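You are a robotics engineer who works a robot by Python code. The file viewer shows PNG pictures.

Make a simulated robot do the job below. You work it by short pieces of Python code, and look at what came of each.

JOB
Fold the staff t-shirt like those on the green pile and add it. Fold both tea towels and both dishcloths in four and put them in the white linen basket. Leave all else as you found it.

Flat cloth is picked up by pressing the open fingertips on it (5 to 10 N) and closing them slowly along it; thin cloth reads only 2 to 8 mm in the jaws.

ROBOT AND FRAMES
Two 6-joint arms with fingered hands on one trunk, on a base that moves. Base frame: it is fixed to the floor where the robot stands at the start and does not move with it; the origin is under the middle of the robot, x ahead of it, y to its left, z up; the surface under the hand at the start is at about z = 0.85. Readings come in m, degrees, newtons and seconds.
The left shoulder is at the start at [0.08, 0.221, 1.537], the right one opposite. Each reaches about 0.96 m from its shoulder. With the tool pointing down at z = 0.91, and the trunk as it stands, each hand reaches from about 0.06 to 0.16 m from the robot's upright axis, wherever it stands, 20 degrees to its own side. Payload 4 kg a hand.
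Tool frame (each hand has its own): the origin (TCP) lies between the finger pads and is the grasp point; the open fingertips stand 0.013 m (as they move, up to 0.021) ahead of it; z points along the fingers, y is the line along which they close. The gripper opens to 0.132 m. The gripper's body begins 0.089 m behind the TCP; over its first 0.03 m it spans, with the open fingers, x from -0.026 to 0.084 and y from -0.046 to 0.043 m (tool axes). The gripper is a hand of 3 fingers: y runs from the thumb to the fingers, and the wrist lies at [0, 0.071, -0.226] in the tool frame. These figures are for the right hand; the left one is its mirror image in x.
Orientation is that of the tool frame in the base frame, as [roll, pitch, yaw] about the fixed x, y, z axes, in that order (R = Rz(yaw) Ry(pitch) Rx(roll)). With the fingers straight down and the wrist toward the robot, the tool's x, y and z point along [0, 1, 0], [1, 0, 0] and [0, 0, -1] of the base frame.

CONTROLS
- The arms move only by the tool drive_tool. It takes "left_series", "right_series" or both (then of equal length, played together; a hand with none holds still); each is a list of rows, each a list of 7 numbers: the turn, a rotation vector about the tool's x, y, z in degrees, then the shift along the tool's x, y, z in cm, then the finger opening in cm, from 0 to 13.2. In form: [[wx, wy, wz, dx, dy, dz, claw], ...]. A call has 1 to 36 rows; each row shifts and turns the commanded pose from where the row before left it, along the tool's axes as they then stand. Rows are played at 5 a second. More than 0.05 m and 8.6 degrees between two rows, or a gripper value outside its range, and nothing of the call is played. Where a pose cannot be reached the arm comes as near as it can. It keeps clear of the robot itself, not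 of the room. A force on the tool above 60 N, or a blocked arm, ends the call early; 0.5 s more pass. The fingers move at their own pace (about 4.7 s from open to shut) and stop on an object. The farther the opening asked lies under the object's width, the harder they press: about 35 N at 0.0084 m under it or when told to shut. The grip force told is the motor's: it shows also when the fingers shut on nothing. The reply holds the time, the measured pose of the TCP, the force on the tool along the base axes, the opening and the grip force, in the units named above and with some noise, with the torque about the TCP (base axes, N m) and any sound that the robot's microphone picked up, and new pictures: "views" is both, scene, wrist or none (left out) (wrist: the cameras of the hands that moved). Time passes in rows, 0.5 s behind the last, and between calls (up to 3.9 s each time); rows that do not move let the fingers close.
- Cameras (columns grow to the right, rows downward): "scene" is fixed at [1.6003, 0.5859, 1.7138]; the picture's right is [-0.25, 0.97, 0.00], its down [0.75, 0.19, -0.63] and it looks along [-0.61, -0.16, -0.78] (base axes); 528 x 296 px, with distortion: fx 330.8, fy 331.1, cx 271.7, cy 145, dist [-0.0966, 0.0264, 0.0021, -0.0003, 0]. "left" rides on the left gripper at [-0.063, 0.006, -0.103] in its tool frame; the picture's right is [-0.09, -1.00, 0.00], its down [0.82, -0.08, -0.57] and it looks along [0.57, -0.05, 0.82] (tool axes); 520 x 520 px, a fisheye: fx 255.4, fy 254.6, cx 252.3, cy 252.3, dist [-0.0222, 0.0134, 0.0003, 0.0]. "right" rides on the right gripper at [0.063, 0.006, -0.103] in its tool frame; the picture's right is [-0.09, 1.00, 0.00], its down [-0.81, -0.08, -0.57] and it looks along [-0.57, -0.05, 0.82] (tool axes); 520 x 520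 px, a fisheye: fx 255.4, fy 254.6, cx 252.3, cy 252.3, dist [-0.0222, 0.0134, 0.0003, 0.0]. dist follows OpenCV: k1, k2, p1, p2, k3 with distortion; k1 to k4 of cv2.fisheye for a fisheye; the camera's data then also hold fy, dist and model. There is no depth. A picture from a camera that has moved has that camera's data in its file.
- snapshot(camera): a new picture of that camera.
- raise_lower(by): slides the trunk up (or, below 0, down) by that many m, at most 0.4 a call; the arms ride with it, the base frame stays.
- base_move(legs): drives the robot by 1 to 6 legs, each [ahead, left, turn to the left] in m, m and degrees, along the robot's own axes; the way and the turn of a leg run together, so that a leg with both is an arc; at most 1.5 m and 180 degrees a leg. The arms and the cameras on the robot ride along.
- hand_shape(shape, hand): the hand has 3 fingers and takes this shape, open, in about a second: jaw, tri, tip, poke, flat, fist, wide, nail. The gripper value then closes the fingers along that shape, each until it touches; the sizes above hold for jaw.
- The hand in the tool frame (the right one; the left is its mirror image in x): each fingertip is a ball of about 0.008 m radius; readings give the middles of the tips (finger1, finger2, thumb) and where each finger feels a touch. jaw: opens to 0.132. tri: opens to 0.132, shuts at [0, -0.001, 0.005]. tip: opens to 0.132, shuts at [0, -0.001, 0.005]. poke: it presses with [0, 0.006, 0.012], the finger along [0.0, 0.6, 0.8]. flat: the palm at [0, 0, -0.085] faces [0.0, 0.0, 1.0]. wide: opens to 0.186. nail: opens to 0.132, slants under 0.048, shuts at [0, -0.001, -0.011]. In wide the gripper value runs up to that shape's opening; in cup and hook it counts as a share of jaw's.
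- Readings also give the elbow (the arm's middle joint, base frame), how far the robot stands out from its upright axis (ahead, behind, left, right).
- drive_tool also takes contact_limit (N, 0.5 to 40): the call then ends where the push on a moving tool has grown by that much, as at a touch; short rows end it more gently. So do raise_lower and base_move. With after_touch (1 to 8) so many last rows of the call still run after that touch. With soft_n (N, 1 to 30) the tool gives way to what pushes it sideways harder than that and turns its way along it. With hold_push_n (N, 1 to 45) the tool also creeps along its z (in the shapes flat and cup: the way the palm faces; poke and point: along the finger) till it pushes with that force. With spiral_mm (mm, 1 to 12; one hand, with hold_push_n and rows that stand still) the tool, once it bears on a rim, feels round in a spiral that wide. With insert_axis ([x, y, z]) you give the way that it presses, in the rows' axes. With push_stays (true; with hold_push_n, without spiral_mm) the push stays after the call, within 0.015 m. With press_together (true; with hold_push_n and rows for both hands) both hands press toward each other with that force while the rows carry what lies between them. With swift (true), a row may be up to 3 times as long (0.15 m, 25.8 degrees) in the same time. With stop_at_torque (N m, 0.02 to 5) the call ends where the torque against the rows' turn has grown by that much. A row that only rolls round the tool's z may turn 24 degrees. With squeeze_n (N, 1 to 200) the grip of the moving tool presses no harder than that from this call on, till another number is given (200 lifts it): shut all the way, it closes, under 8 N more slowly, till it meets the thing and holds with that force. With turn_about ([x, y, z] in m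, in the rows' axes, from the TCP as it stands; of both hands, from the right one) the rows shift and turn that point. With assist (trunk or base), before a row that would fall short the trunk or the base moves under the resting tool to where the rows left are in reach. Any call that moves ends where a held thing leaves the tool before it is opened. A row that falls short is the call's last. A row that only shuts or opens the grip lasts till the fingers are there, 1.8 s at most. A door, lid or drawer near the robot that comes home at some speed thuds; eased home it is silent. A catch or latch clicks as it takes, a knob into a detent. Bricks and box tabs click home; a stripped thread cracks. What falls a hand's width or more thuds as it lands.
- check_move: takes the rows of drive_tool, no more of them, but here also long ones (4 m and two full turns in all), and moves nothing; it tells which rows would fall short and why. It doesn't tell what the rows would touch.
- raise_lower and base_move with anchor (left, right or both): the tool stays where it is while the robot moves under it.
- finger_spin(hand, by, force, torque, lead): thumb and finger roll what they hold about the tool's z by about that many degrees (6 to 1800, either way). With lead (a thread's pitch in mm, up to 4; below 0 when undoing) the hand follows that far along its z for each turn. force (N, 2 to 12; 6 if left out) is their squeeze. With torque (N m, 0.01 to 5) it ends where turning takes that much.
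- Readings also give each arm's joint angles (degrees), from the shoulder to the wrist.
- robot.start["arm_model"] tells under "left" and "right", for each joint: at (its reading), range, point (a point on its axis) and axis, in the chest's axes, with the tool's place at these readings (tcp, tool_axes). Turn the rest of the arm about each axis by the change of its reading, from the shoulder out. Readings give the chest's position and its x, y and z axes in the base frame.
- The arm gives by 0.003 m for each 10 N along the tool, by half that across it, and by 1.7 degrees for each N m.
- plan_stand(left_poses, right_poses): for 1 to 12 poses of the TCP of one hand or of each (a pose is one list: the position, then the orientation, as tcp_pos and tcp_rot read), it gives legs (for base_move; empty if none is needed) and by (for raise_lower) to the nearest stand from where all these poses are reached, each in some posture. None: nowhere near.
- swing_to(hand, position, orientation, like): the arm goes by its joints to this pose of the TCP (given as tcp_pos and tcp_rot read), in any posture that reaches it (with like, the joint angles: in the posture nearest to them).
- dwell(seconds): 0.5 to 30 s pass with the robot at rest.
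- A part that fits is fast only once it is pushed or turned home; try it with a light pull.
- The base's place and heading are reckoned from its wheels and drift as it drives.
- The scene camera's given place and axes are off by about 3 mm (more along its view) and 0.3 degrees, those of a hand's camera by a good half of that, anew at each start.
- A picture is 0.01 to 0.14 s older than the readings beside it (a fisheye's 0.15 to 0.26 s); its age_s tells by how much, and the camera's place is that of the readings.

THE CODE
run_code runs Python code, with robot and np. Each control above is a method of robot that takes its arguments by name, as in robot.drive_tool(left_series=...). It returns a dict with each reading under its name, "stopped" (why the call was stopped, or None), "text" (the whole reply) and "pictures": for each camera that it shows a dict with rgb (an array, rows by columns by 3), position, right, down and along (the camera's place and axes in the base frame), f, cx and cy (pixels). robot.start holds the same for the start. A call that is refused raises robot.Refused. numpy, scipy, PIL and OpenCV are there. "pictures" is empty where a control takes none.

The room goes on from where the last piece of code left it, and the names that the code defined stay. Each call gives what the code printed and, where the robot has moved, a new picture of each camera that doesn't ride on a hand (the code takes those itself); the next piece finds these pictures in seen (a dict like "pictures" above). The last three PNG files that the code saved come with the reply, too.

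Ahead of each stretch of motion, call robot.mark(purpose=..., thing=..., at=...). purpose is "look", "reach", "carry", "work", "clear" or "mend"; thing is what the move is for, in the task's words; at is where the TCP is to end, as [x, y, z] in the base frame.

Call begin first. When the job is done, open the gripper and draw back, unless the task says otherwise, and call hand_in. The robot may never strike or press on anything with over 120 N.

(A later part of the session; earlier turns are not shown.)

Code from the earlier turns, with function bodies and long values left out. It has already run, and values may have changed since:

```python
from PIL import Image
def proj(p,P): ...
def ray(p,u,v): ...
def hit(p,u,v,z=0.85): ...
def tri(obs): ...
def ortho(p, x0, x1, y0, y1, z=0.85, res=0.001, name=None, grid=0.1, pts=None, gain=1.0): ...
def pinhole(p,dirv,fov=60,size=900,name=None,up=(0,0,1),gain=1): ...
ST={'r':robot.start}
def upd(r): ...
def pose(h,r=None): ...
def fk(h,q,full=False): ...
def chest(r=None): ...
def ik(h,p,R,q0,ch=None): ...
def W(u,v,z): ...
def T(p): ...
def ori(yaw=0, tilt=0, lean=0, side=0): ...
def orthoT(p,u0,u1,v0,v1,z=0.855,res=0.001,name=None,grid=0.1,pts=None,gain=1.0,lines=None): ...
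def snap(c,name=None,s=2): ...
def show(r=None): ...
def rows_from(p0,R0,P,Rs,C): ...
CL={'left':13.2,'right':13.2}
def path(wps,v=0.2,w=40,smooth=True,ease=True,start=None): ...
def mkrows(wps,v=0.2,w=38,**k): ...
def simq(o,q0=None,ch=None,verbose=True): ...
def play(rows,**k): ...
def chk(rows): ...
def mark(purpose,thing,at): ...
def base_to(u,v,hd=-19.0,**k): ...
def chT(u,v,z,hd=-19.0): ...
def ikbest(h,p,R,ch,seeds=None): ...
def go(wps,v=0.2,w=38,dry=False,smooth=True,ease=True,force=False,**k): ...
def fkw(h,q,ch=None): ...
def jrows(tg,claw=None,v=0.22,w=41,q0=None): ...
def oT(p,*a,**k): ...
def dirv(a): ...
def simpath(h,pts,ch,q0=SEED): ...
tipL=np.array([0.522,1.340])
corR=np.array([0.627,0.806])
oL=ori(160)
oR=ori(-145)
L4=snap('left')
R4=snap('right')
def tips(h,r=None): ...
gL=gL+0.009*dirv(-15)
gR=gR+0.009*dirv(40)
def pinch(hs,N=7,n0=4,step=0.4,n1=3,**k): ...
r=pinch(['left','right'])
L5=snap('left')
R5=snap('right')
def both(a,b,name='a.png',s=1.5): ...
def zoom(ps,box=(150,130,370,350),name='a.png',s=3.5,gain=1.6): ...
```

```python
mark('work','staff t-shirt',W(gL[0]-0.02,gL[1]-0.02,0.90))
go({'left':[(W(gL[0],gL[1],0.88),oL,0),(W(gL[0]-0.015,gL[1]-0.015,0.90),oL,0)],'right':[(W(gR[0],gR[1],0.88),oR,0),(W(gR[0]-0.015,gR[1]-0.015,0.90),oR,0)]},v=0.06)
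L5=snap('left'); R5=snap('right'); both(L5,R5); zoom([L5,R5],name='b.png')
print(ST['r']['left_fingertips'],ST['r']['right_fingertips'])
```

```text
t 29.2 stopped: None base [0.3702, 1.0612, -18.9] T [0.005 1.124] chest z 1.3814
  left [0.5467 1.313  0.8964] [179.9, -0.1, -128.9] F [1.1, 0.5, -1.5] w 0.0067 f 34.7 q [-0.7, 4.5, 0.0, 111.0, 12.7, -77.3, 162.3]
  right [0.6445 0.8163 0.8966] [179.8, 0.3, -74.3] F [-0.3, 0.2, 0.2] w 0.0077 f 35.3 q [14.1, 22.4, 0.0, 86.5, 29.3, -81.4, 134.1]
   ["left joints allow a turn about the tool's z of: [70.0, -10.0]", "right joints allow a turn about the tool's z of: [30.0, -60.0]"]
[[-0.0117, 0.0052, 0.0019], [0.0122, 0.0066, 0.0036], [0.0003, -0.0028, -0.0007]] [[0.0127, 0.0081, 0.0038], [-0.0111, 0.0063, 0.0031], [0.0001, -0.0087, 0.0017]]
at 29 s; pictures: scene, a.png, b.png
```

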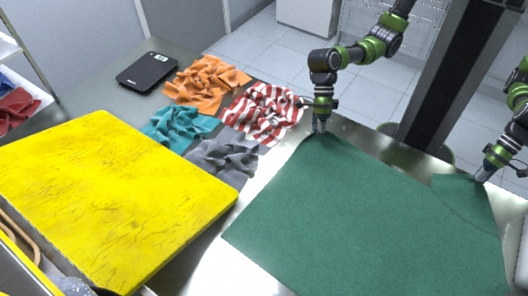

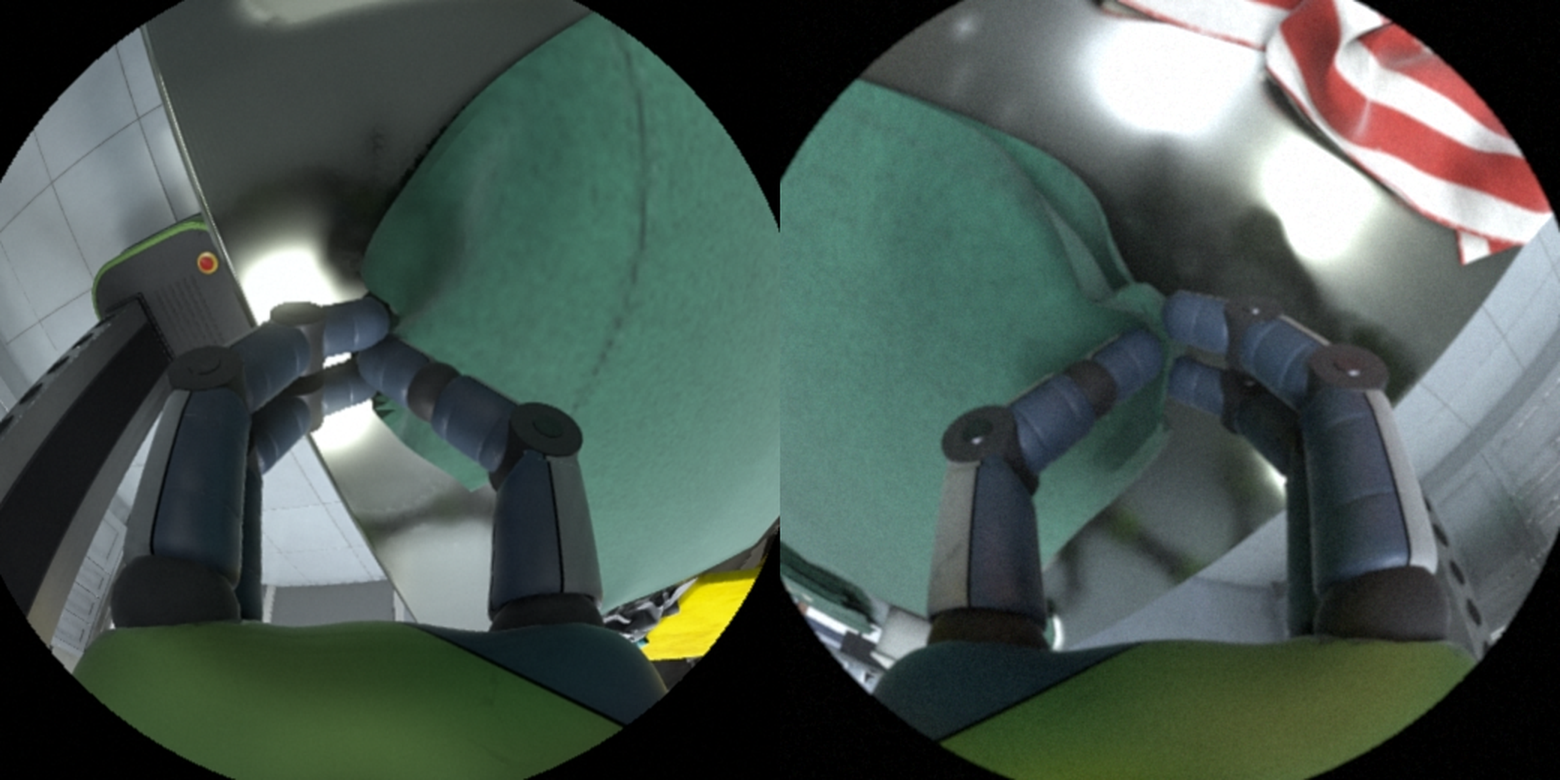

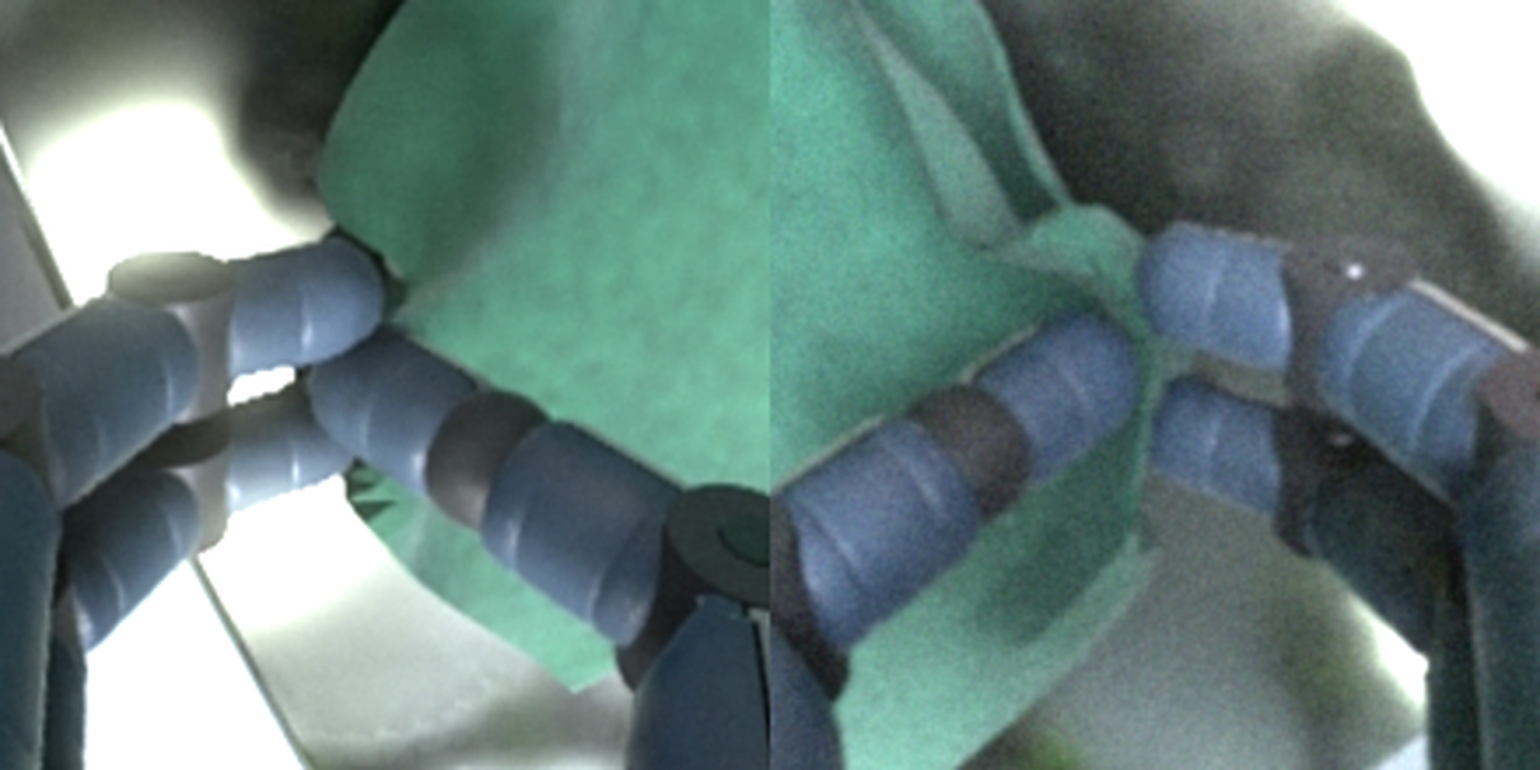

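```python
mark('work','staff t-shirt',W(0.35,1.285,0.90))
go({'left':[(W(0.515,1.292,0.897),oL),(W(0.355,1.283,0.90),ori(160))],'right':[(W(0.617,0.797,0.897),oR),(W(0.475,0.792,0.897),ori(-143))]},v=0.12)
S=snap('scene'); orthoT(S,0.3,1.2,0.6,1.6,res=0.0009,grid=0.05,name='a.png')
L5=snap('left'); R5=snap('right'); both(L5,R5,'b.png')
```

```text
t 31.9 stopped: None base [0.3702, 1.0612, -18.9] T [0.005 1.124] chest z 1.3814
  left [0.3549 1.2836 0.8997] [179.9, -0.1, -129.3] F [1.3, -0.1, -1.2] w 0.0067 f 34.8 q [-9.5, -25.1, 0.0, 138.3, 7.3, -73.9, 169.6]
  right [0.4749 0.7911 0.8973] [179.8, 0.1, -72.0] F [0.3, -0.2, 0.1] w 0.0077 f 35.0 q [24.6, 0.5, 0.0, 115.7, 34.4, -93.8, 127.8]
   ["left joints allow a turn about the tool's z of: [70.0, 0.0]", "right joints allow a turn about the tool's z of: [40.0, -30.0]"]
at 32 s; pictures: scene, a.png, b.png
```

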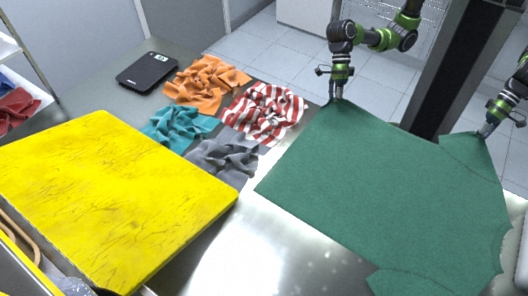

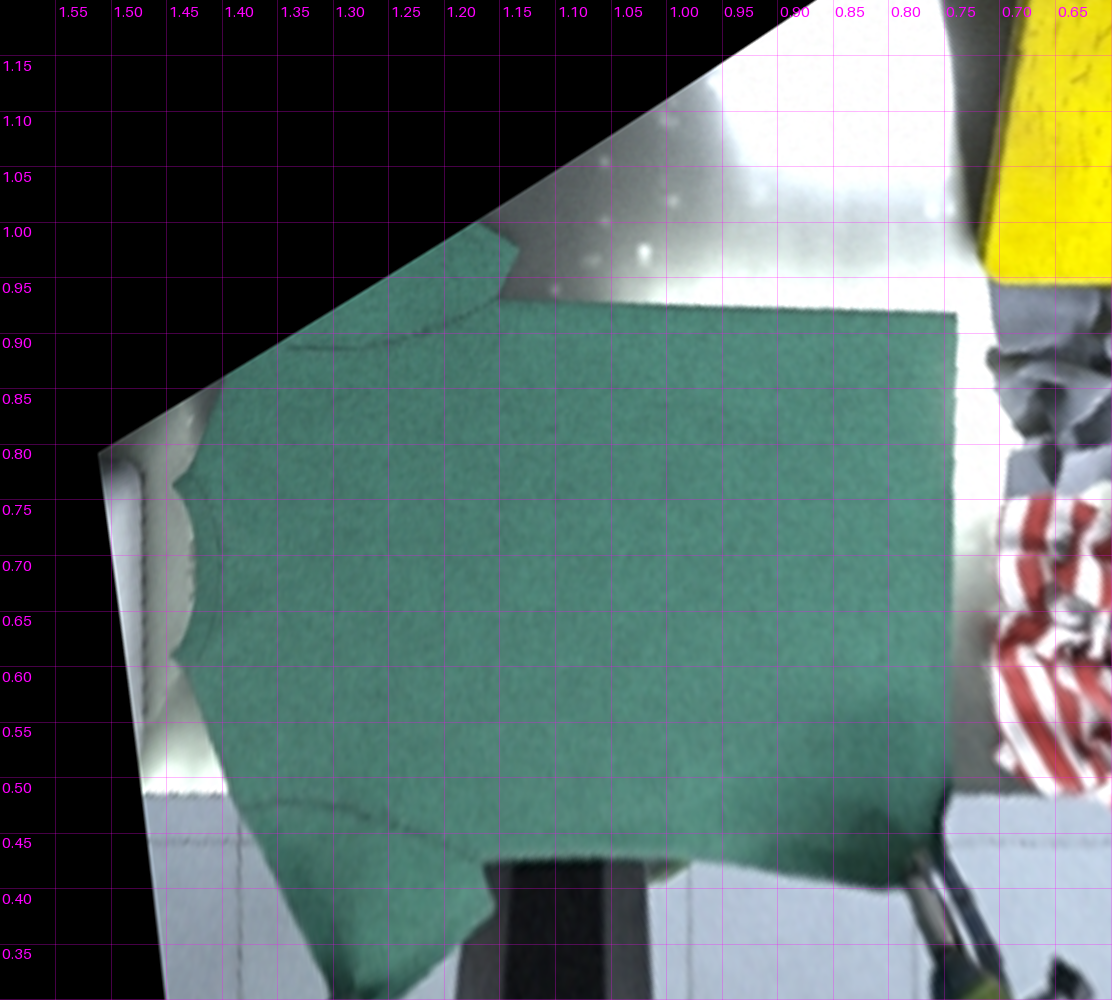

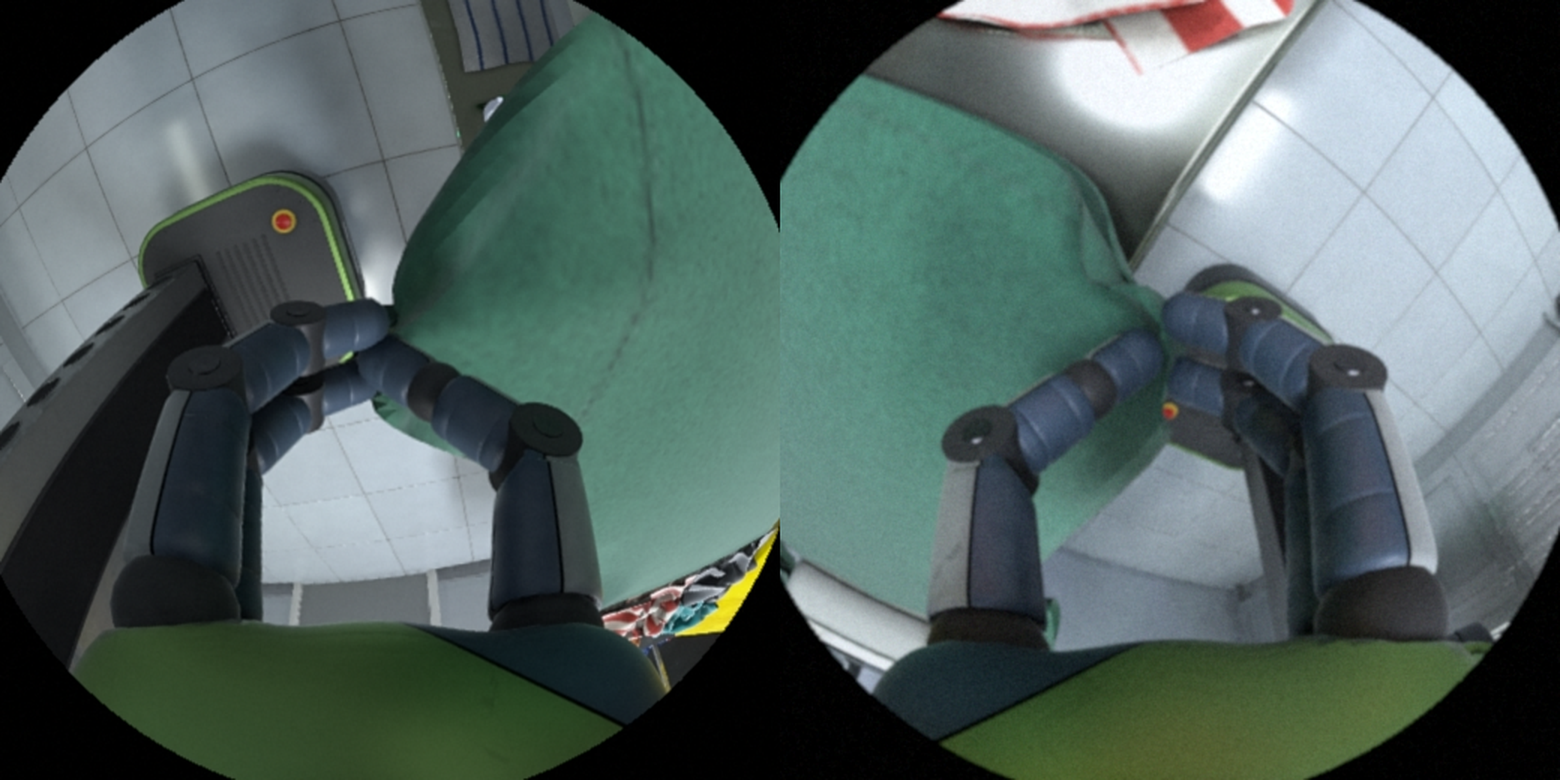

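```python
uf=0.534; RLn=0.204; RRn=0.077
def arc(uf,R,th,k,z0=0.858): return uf-R*k*np.cos(np.radians(th)), z0+R*k*np.sin(np.radians(th))
Lw=[(W(0.330,1.283,0.905),ori(152))]; Rw=[(W(0.466,0.792,0.90),ori(-143))]
for th,k,tl in [(40,0.97,0),(70,0.95,0),(100,0.93,0),(130,0.92,-4),(155,0.93,-9)]:
    u,z=arc(uf,RLn,th,k); Lw.append((W(u,1.283,z),ori(153,0,tl)))
    u,z=arc(uf,RRn,max(th,50),1.0); Rw.append((W(u,0.792,z+0.003),ori(-145,0,tl*1.5)))
Lw.append((W(0.730,1.283,0.880),ori(155,0,-12))); Rw.append((W(0.604,0.792,0.880),ori(-145,0,-18)))
mark('work','staff t-shirt',Lw[-1][0])
go({'left':Lw,'right':Rw},v=0.15)
S=snap('scene'); orthoT(S,0.4,1.1,0.65,1.55,res=0.0007,grid=0.05,name='a.png')
L5=snap('left'); R5=snap('right'); both(L5,R5,'b.png')
```

```text
t 36.8 stopped: None base [0.3702, 1.0612, -18.9] T [0.005 1.124] chest z 1.3814
  left [0.7301 1.2832 0.881 ] [169.3, -4.8, -133.5] F [-0.3, 0.6, 0.1] w 0.0043 f 35.4 q [-2.8, 42.4, 0.0, 51.8, 15.6, -68.6, 157.0]
  right [0.6045 0.7925 0.8807] [165.5, 10.0, -74.9] F [-1.2, -1.0, 0.6] w 0.0077 f 34.5 q [15.7, 27.6, 0.0, 76.8, 25.5, -93.8, 136.6]
   ["left joints allow a turn about the tool's z of: [40.0, -10.0]", "right joints allow a turn about the tool's z of: [30.0, -50.0]"]
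at 37 s; pictures: scene, a.png, b.png
```

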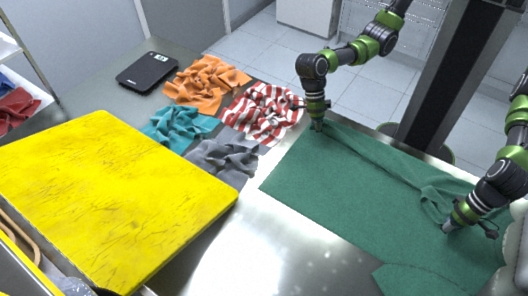

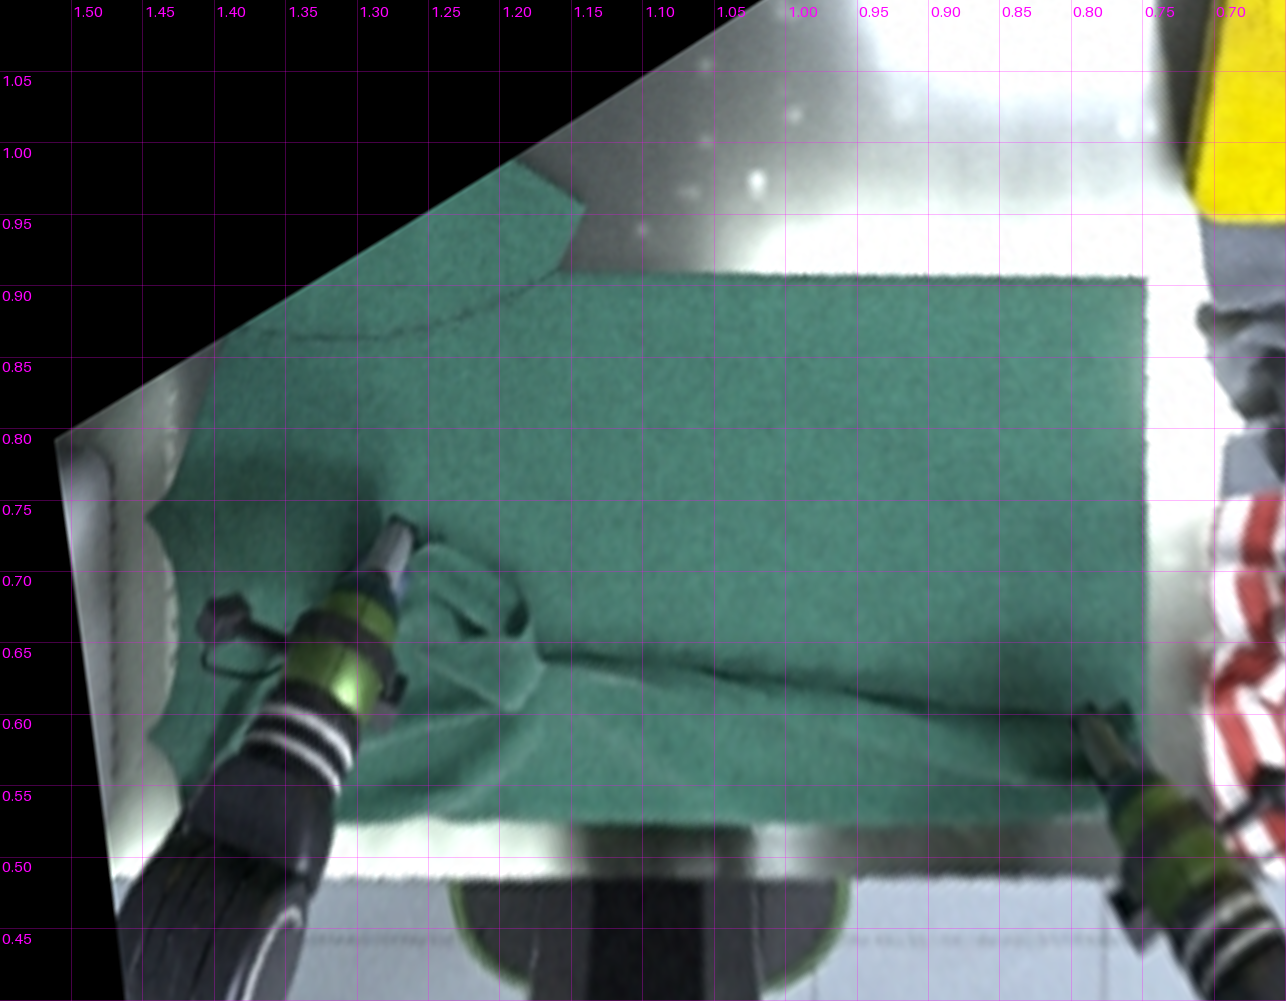

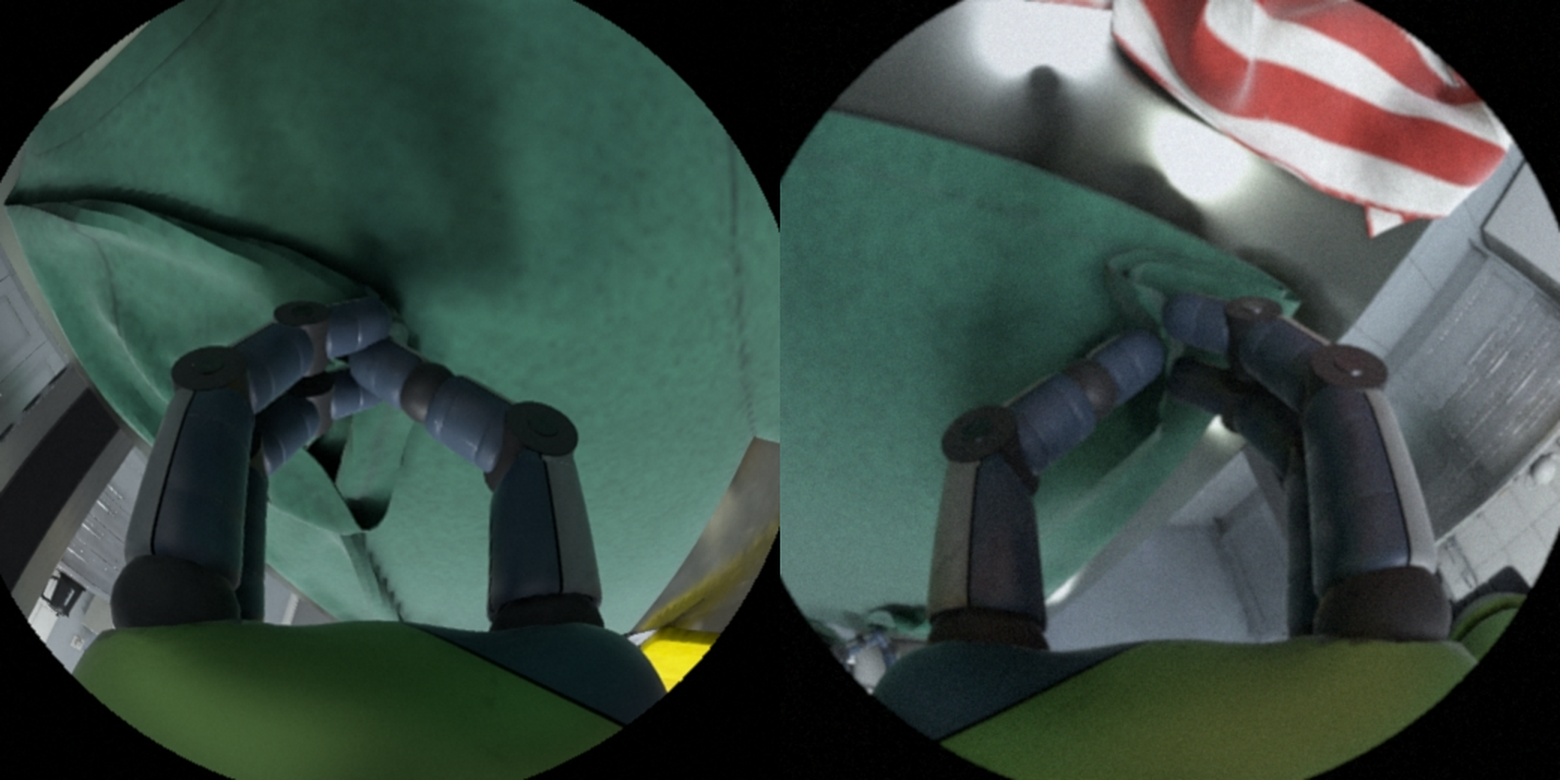

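```python
mark('clear','staff t-shirt',W(0.77,1.283,0.96))
lo=ori(155,0,-8); ro=ori(-145,0,-12)
go({'left':[(W(0.742,1.283,0.878),lo,0),(W(0.752,1.283,0.878),lo,1.5),(W(0.765,1.283,0.880),lo,3.0),(W(0.785,1.283,0.886),ori(155,0,0),4.0)],
    'right':[(W(0.614,0.790,0.878),ro,0),(W(0.624,0.788,0.878),ro,1.5),(W(0.640,0.785,0.878),ro,3.0),(W(0.675,0.780,0.882),ori(-145,0,-4),4.0)]},v=0.035)
go({'left':[(W(0.785,1.283,0.97),ori(158))],'right':[(W(0.68,0.785,0.96),ori(-148))]},v=0.15)
S=snap('scene'); orthoT(S,0.4,1.1,0.65,1.55,res=0.0007,grid=0.05,name='a.png')
L5=snap('left'); R5=snap('right'); both(L5,R5,'b.png')
```

```text
t 40.0 stopped: None base [0.3702, 1.0612, -18.9] T [0.005 1.124] chest z 1.3814
  left [0.7859 1.2824 0.8852] [179.7, -0.2, -134.0] F [0.5, 0.2, -1.2] w 0.0386 f 0.1 q [-2.7, 44.8, 0.0, 46.7, 17.5, -55.2, 152.3]
  right [0.6753 0.7799 0.8821] [176.5, 2.3, -74.2] F [-0.7, 0.0, 0.0] w 0.0372 f 0.1 q [16.5, 30.8, 0.0, 71.4, 29.5, -80.0, 130.1]
   ["left joints allow a turn about the tool's z of: [40.0, -10.0]", "right joints allow a turn about the tool's z of: [40.0, -80.0]"]
t 41.3 stopped: None base [0.3702, 1.0612, -18.9] T [0.005 1.124] chest z 1.3814
  left [0.7841 1.2835 0.9703] [-179.8, 0.1, -130.9] F [0.3, 0.4, -1.2] w 0.0389 f 0.0 q [-3.0, 44.4, 0.0, 61.7, 13.0, -67.7, 160.2]
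  right [0.6799 0.7848 0.9595] [179.8, 0.2, -76.8] F [-1.0, -0.1, -0.7] w 0.0372 f 0.2 q [16.2, 31.0, 0.0, 83.7, 28.8, -86.1, 137.2]
   ["left joints allow a turn about the tool's z of: [60.0, -10.0]", "right joints allow a turn about the tool's z of: [30.0, -60.0]"]
at 41 s; pictures: scene, a.png, b.png
```

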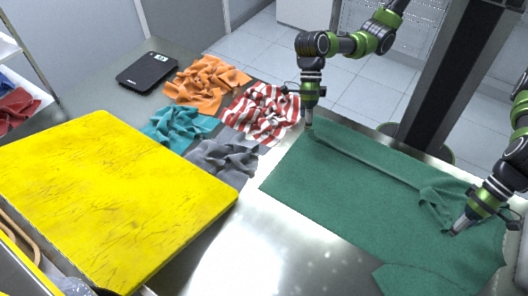

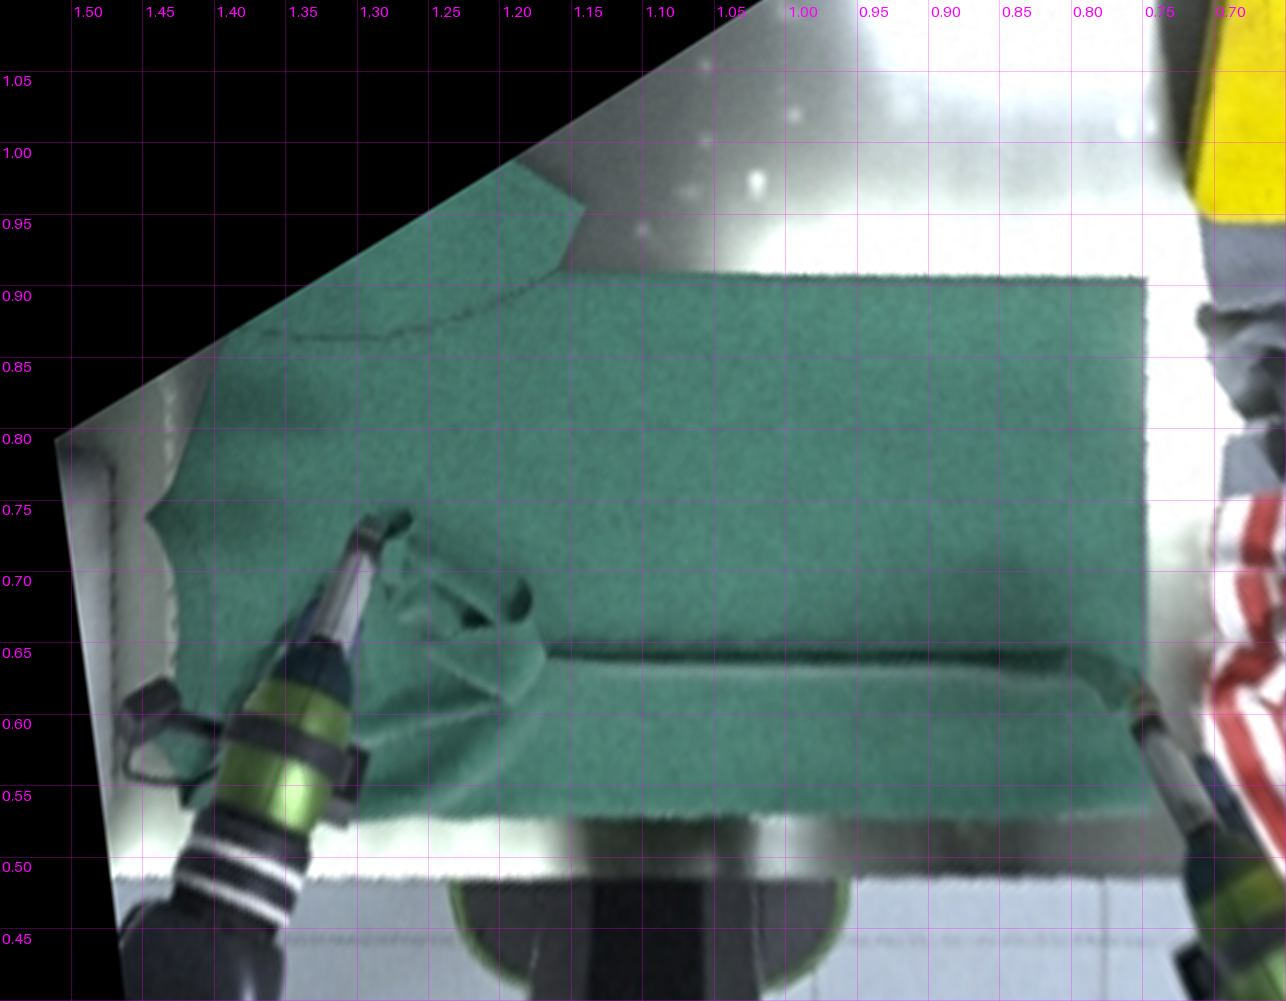

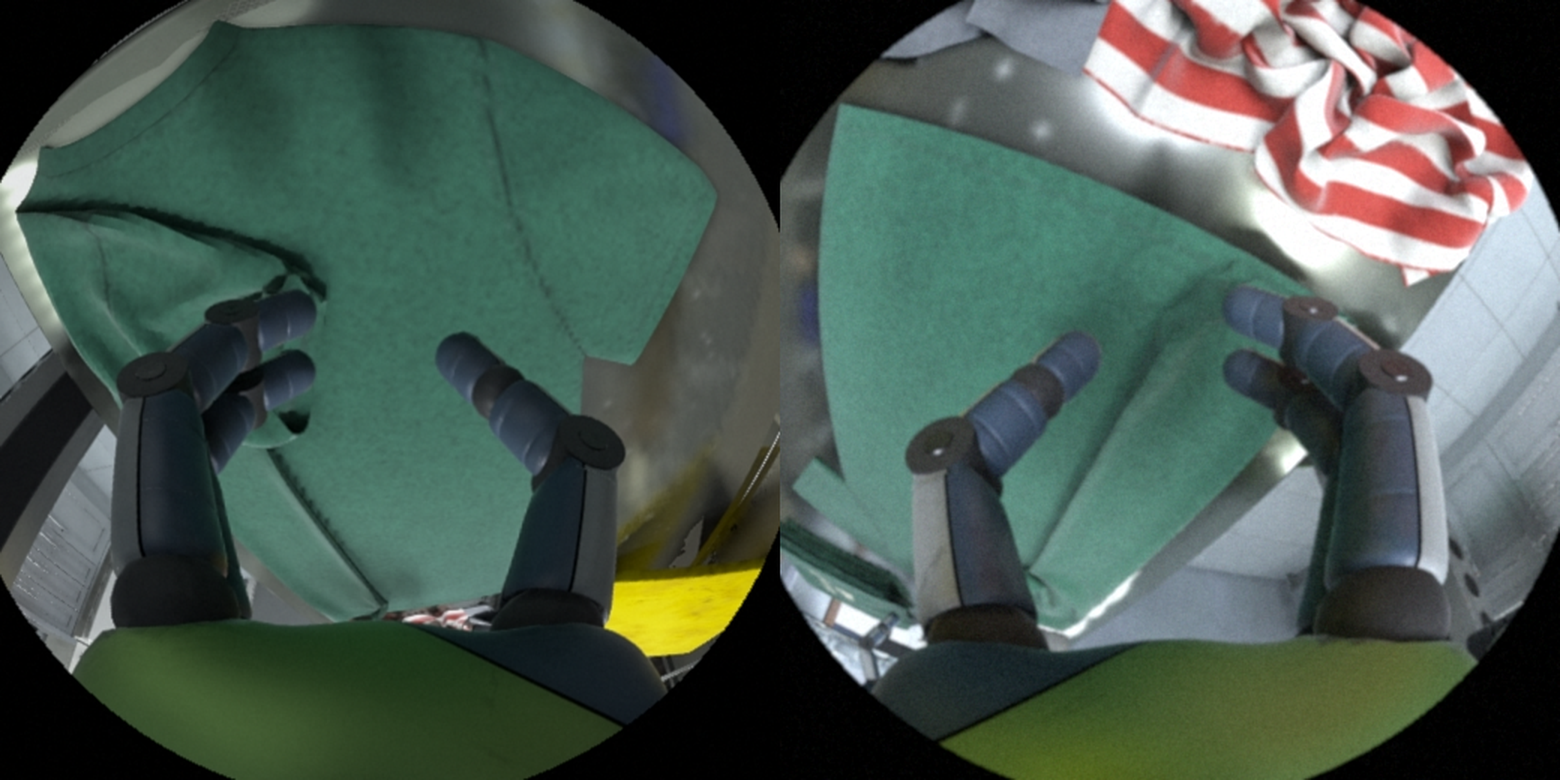

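```python
print('far tip',T(hit(L5,718/1.5,194/1.5,0.855)),'far low',T(hit(L5,633/1.5,364/1.5,0.855)),'far hem',T(hit(R5,(841-780)/1.5,104/1.5,0.855)))
mark('reach','staff t-shirt',W(0.99,1.25,0.97))
r=base_to(0.205,1.09)
S=snap('scene'); L6=snap('left'); R6=snap('right')
Image.fromarray(np.hstack([oT(L6,0.45,1.15,1.0,1.5,res=0.0007,grid=0.05,gain=1.3),oT(R6,0.45,1.15,0.6,1.1,res=0.0007,grid=0.05,gain=1.3)])).save('a.png')
both(L6,R6,'b.png')
```

```text
far tip [1.04176226 1.28302164 0.855     ] far low [0.95963892 1.15127907 0.855     ] far hem [0.91087594 0.75984477 0.855     ]
t 43.0 stopped: None base [0.5506, 0.9608, -18.9] T [0.208 1.088] chest z 1.3814
  left [0.9893 1.2479 0.9691] [-179.9, 0.1, -130.9] F [1.0, 0.7, -0.8] w 0.0389 f 0.0 q [-3.0, 44.1, 0.0, 62.6, 13.0, -68.2, 160.4]
  right [0.8839 0.7498 0.9578] [179.8, 0.2, -77.4] F [-0.5, -0.4, -0.4] w 0.0372 f 0.0 q [16.2, 30.5, 0.0, 84.6, 28.6, -86.1, 137.7]
at 43 s; pictures: scene, a.png, b.png
```

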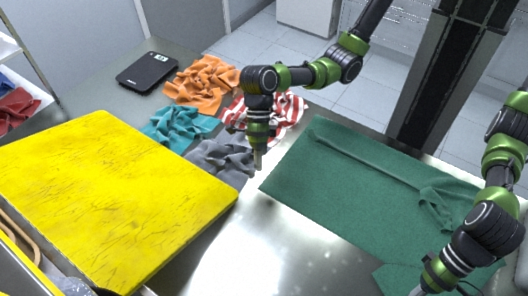

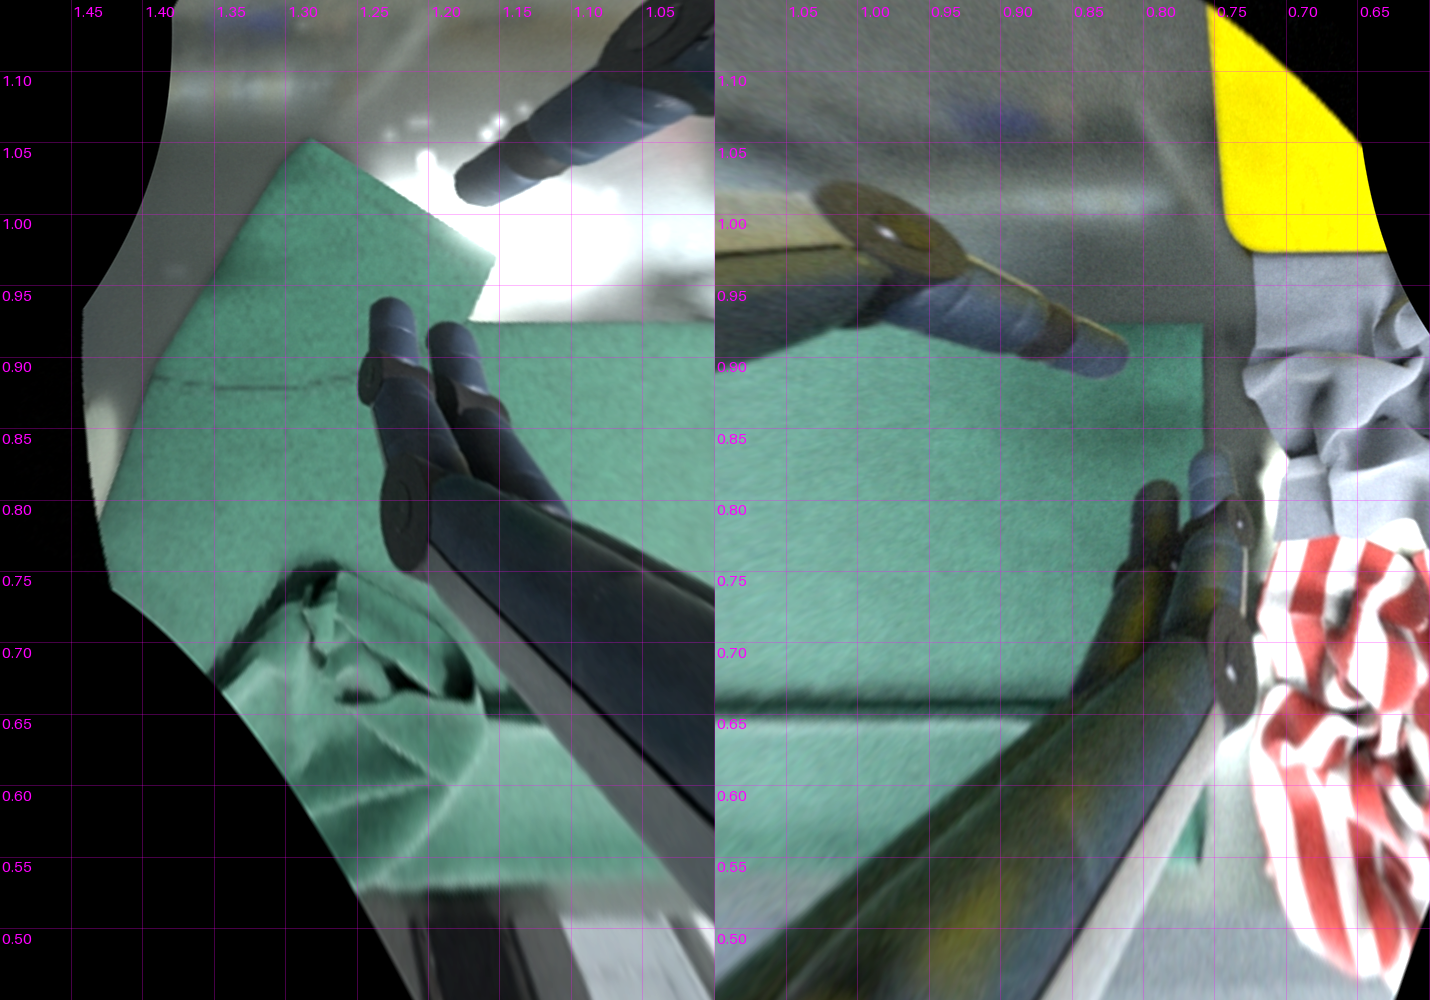

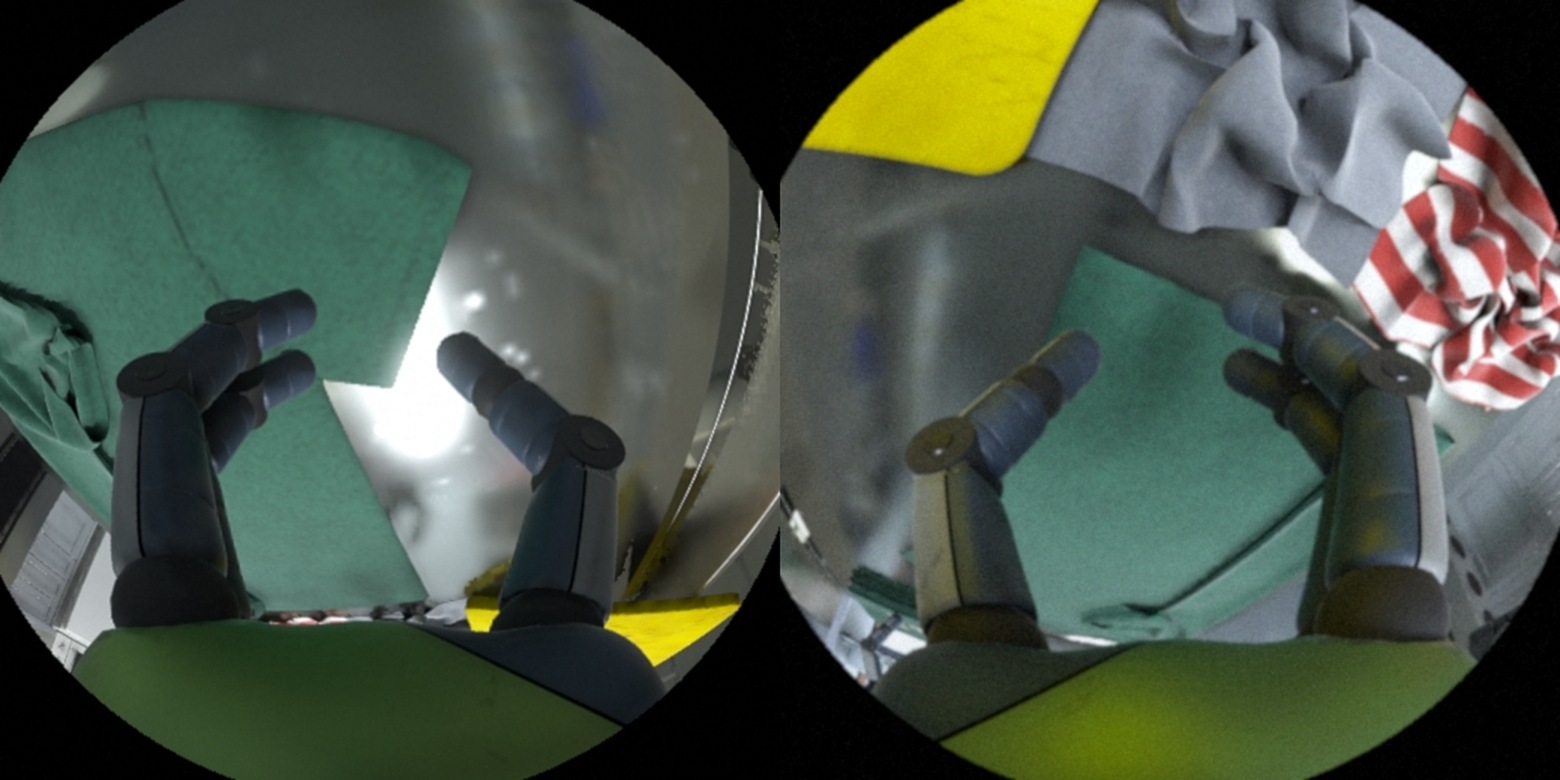

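```python
orthoT(S,0.45,1.0,0.7,1.5,res=0.0006,grid=0.05,name='a.png',gain=1.3)
v=pinhole(L6,W(0.68,1.27,0.86)-L6['position'],fov=40,size=900,name='b.png',gain=1.7)
```

```text
at 43 s; pictures: a.png, b.png
```

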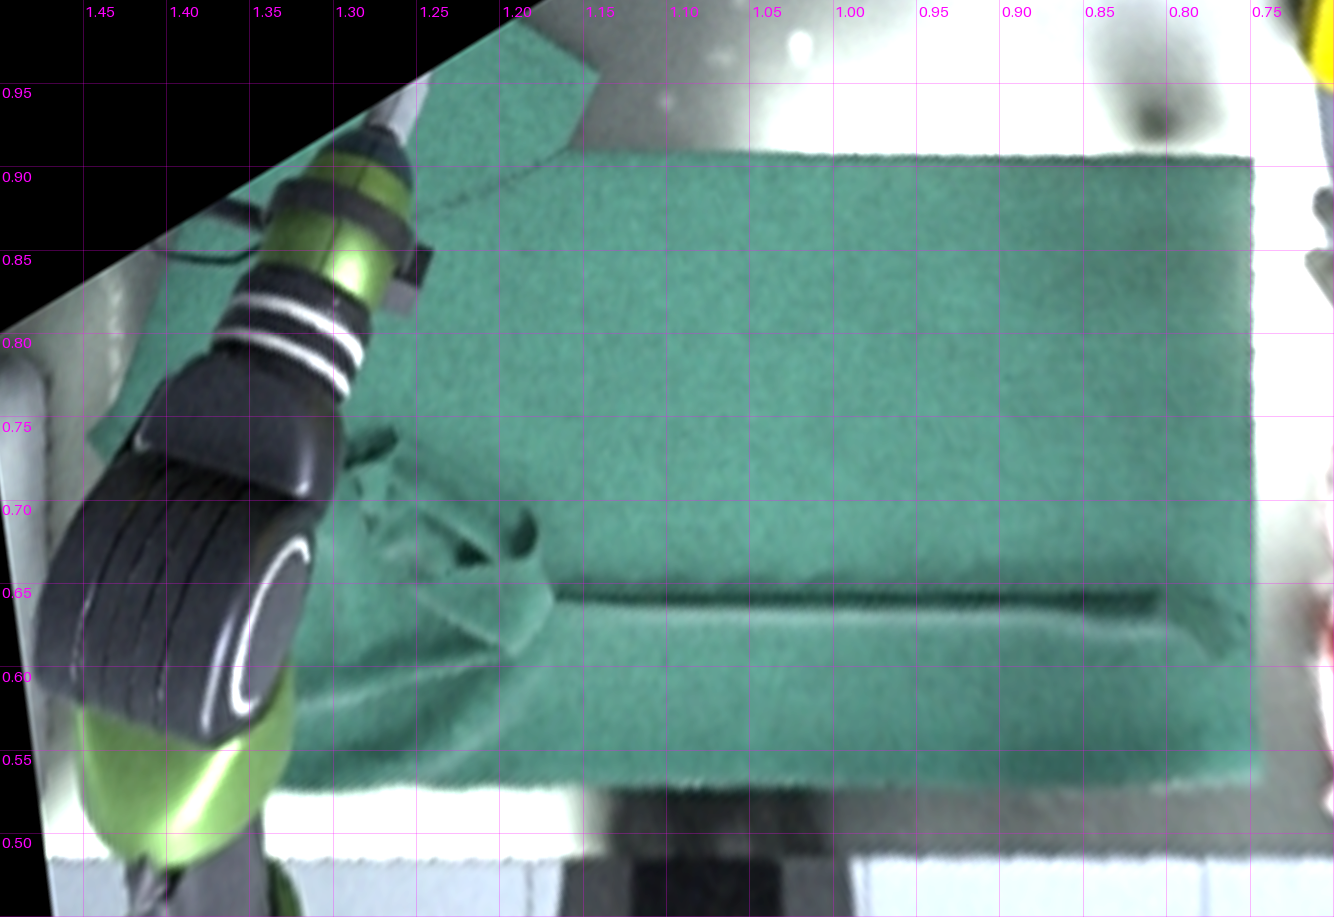

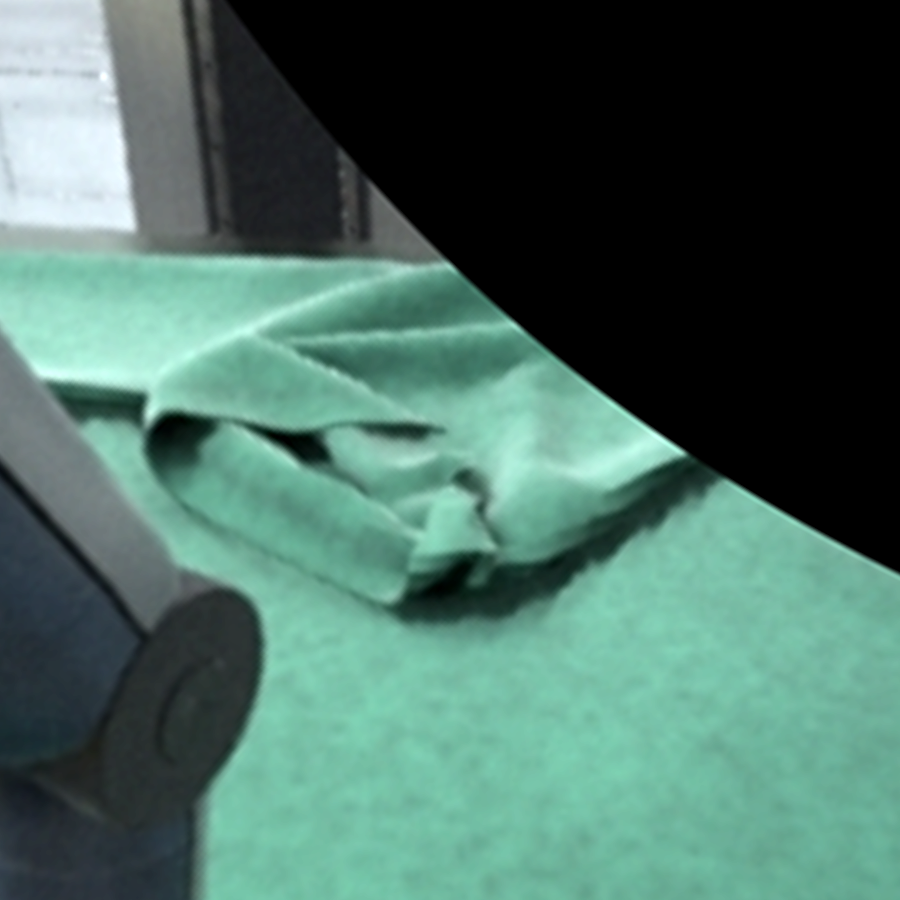

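```python
gL=np.array([0.988,1.250]); gR=np.array([0.888,0.779]); oL=ori(149); oR=ori(-174)
mark('reach','staff t-shirt',W(*gL,0.866))
go({'left':[(W(*gL,0.90),oL,4),(W(*gL,0.870),oL,4)],'right':[(W(*gR,0.90),oR,4),(W(*gR,0.870),oR,4)]},v=[0.15,0.08])
r=pinch(['left','right'],n0=3,step=0.5,n1=2)
L5=snap('left'); R5=snap('right'); both(L5,R5); zoom([L5,R5],name='b.png')
print(ST['r']['left_fingertips'],ST['r']['right_fingertips'])
```

```text
t 44.9 stopped: None base [0.5509, 0.9609, -18.9] T [0.208 1.088] chest z 1.3814
  left [0.9866 1.2507 0.8712] [-179.8, -0.2, -140.1] F [0.1, 0.2, -0.6] w 0.0389 f 0.1 q [-1.8, 44.9, 0.0, 44.1, 23.0, -54.8, 143.1]
  right [0.8863 0.7799 0.8716] [-179.8, -0.1, -102.9] F [-0.7, -0.5, -0.1] w 0.0372 f 0.0 q [10.2, 24.3, 0.0, 79.3, 11.4, -64.8, 162.5]
   ["left joints allow a turn about the tool's z of: [30.0, -20.0]", "right joints allow a turn about the tool's z of: [0.0, -130.0]"]
t 50.1 stopped: None base [0.5509, 0.9609, -18.9] T [0.208 1.088] chest z 1.3815
  left [0.987  1.2507 0.8632] [-179.7, -0.1, -140.2] F [-0.7, 1.5, 6.8] w 0.0084 f 34.9 q [-1.8, 45.9, 0.0, 40.6, 23.7, -52.5, 141.8]
  right [0.8857 0.7797 0.8629] [-179.7, -0.1, -102.9] F [-0.5, 0.3, 5.3] w 0.0089 f 34.6 q [10.2, 24.3, 0.0, 77.7, 11.6, -63.2, 162.1]
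   ['left_mean force: [0.17, 0.77, 5.69]', 'right_mean force: [-0.95, -0.26, 5.63]', "left joints allow a turn about the tool's z of: [20.0, -20.0]", "right joints allow a turn about the tool's z of: [0.0, -120.0]"]
[[-0.0116, 0.0075, 0.0026], [0.0124, 0.0063, 0.0031], [-0.0003, -0.0059, 0.0002]] [[0.0129, 0.0063, 0.0021], [-0.0113, 0.0056, 0.0026], [0.0008, -0.0063, 0.0009]]
at 50 s; pictures: scene, a.png, b.png
```

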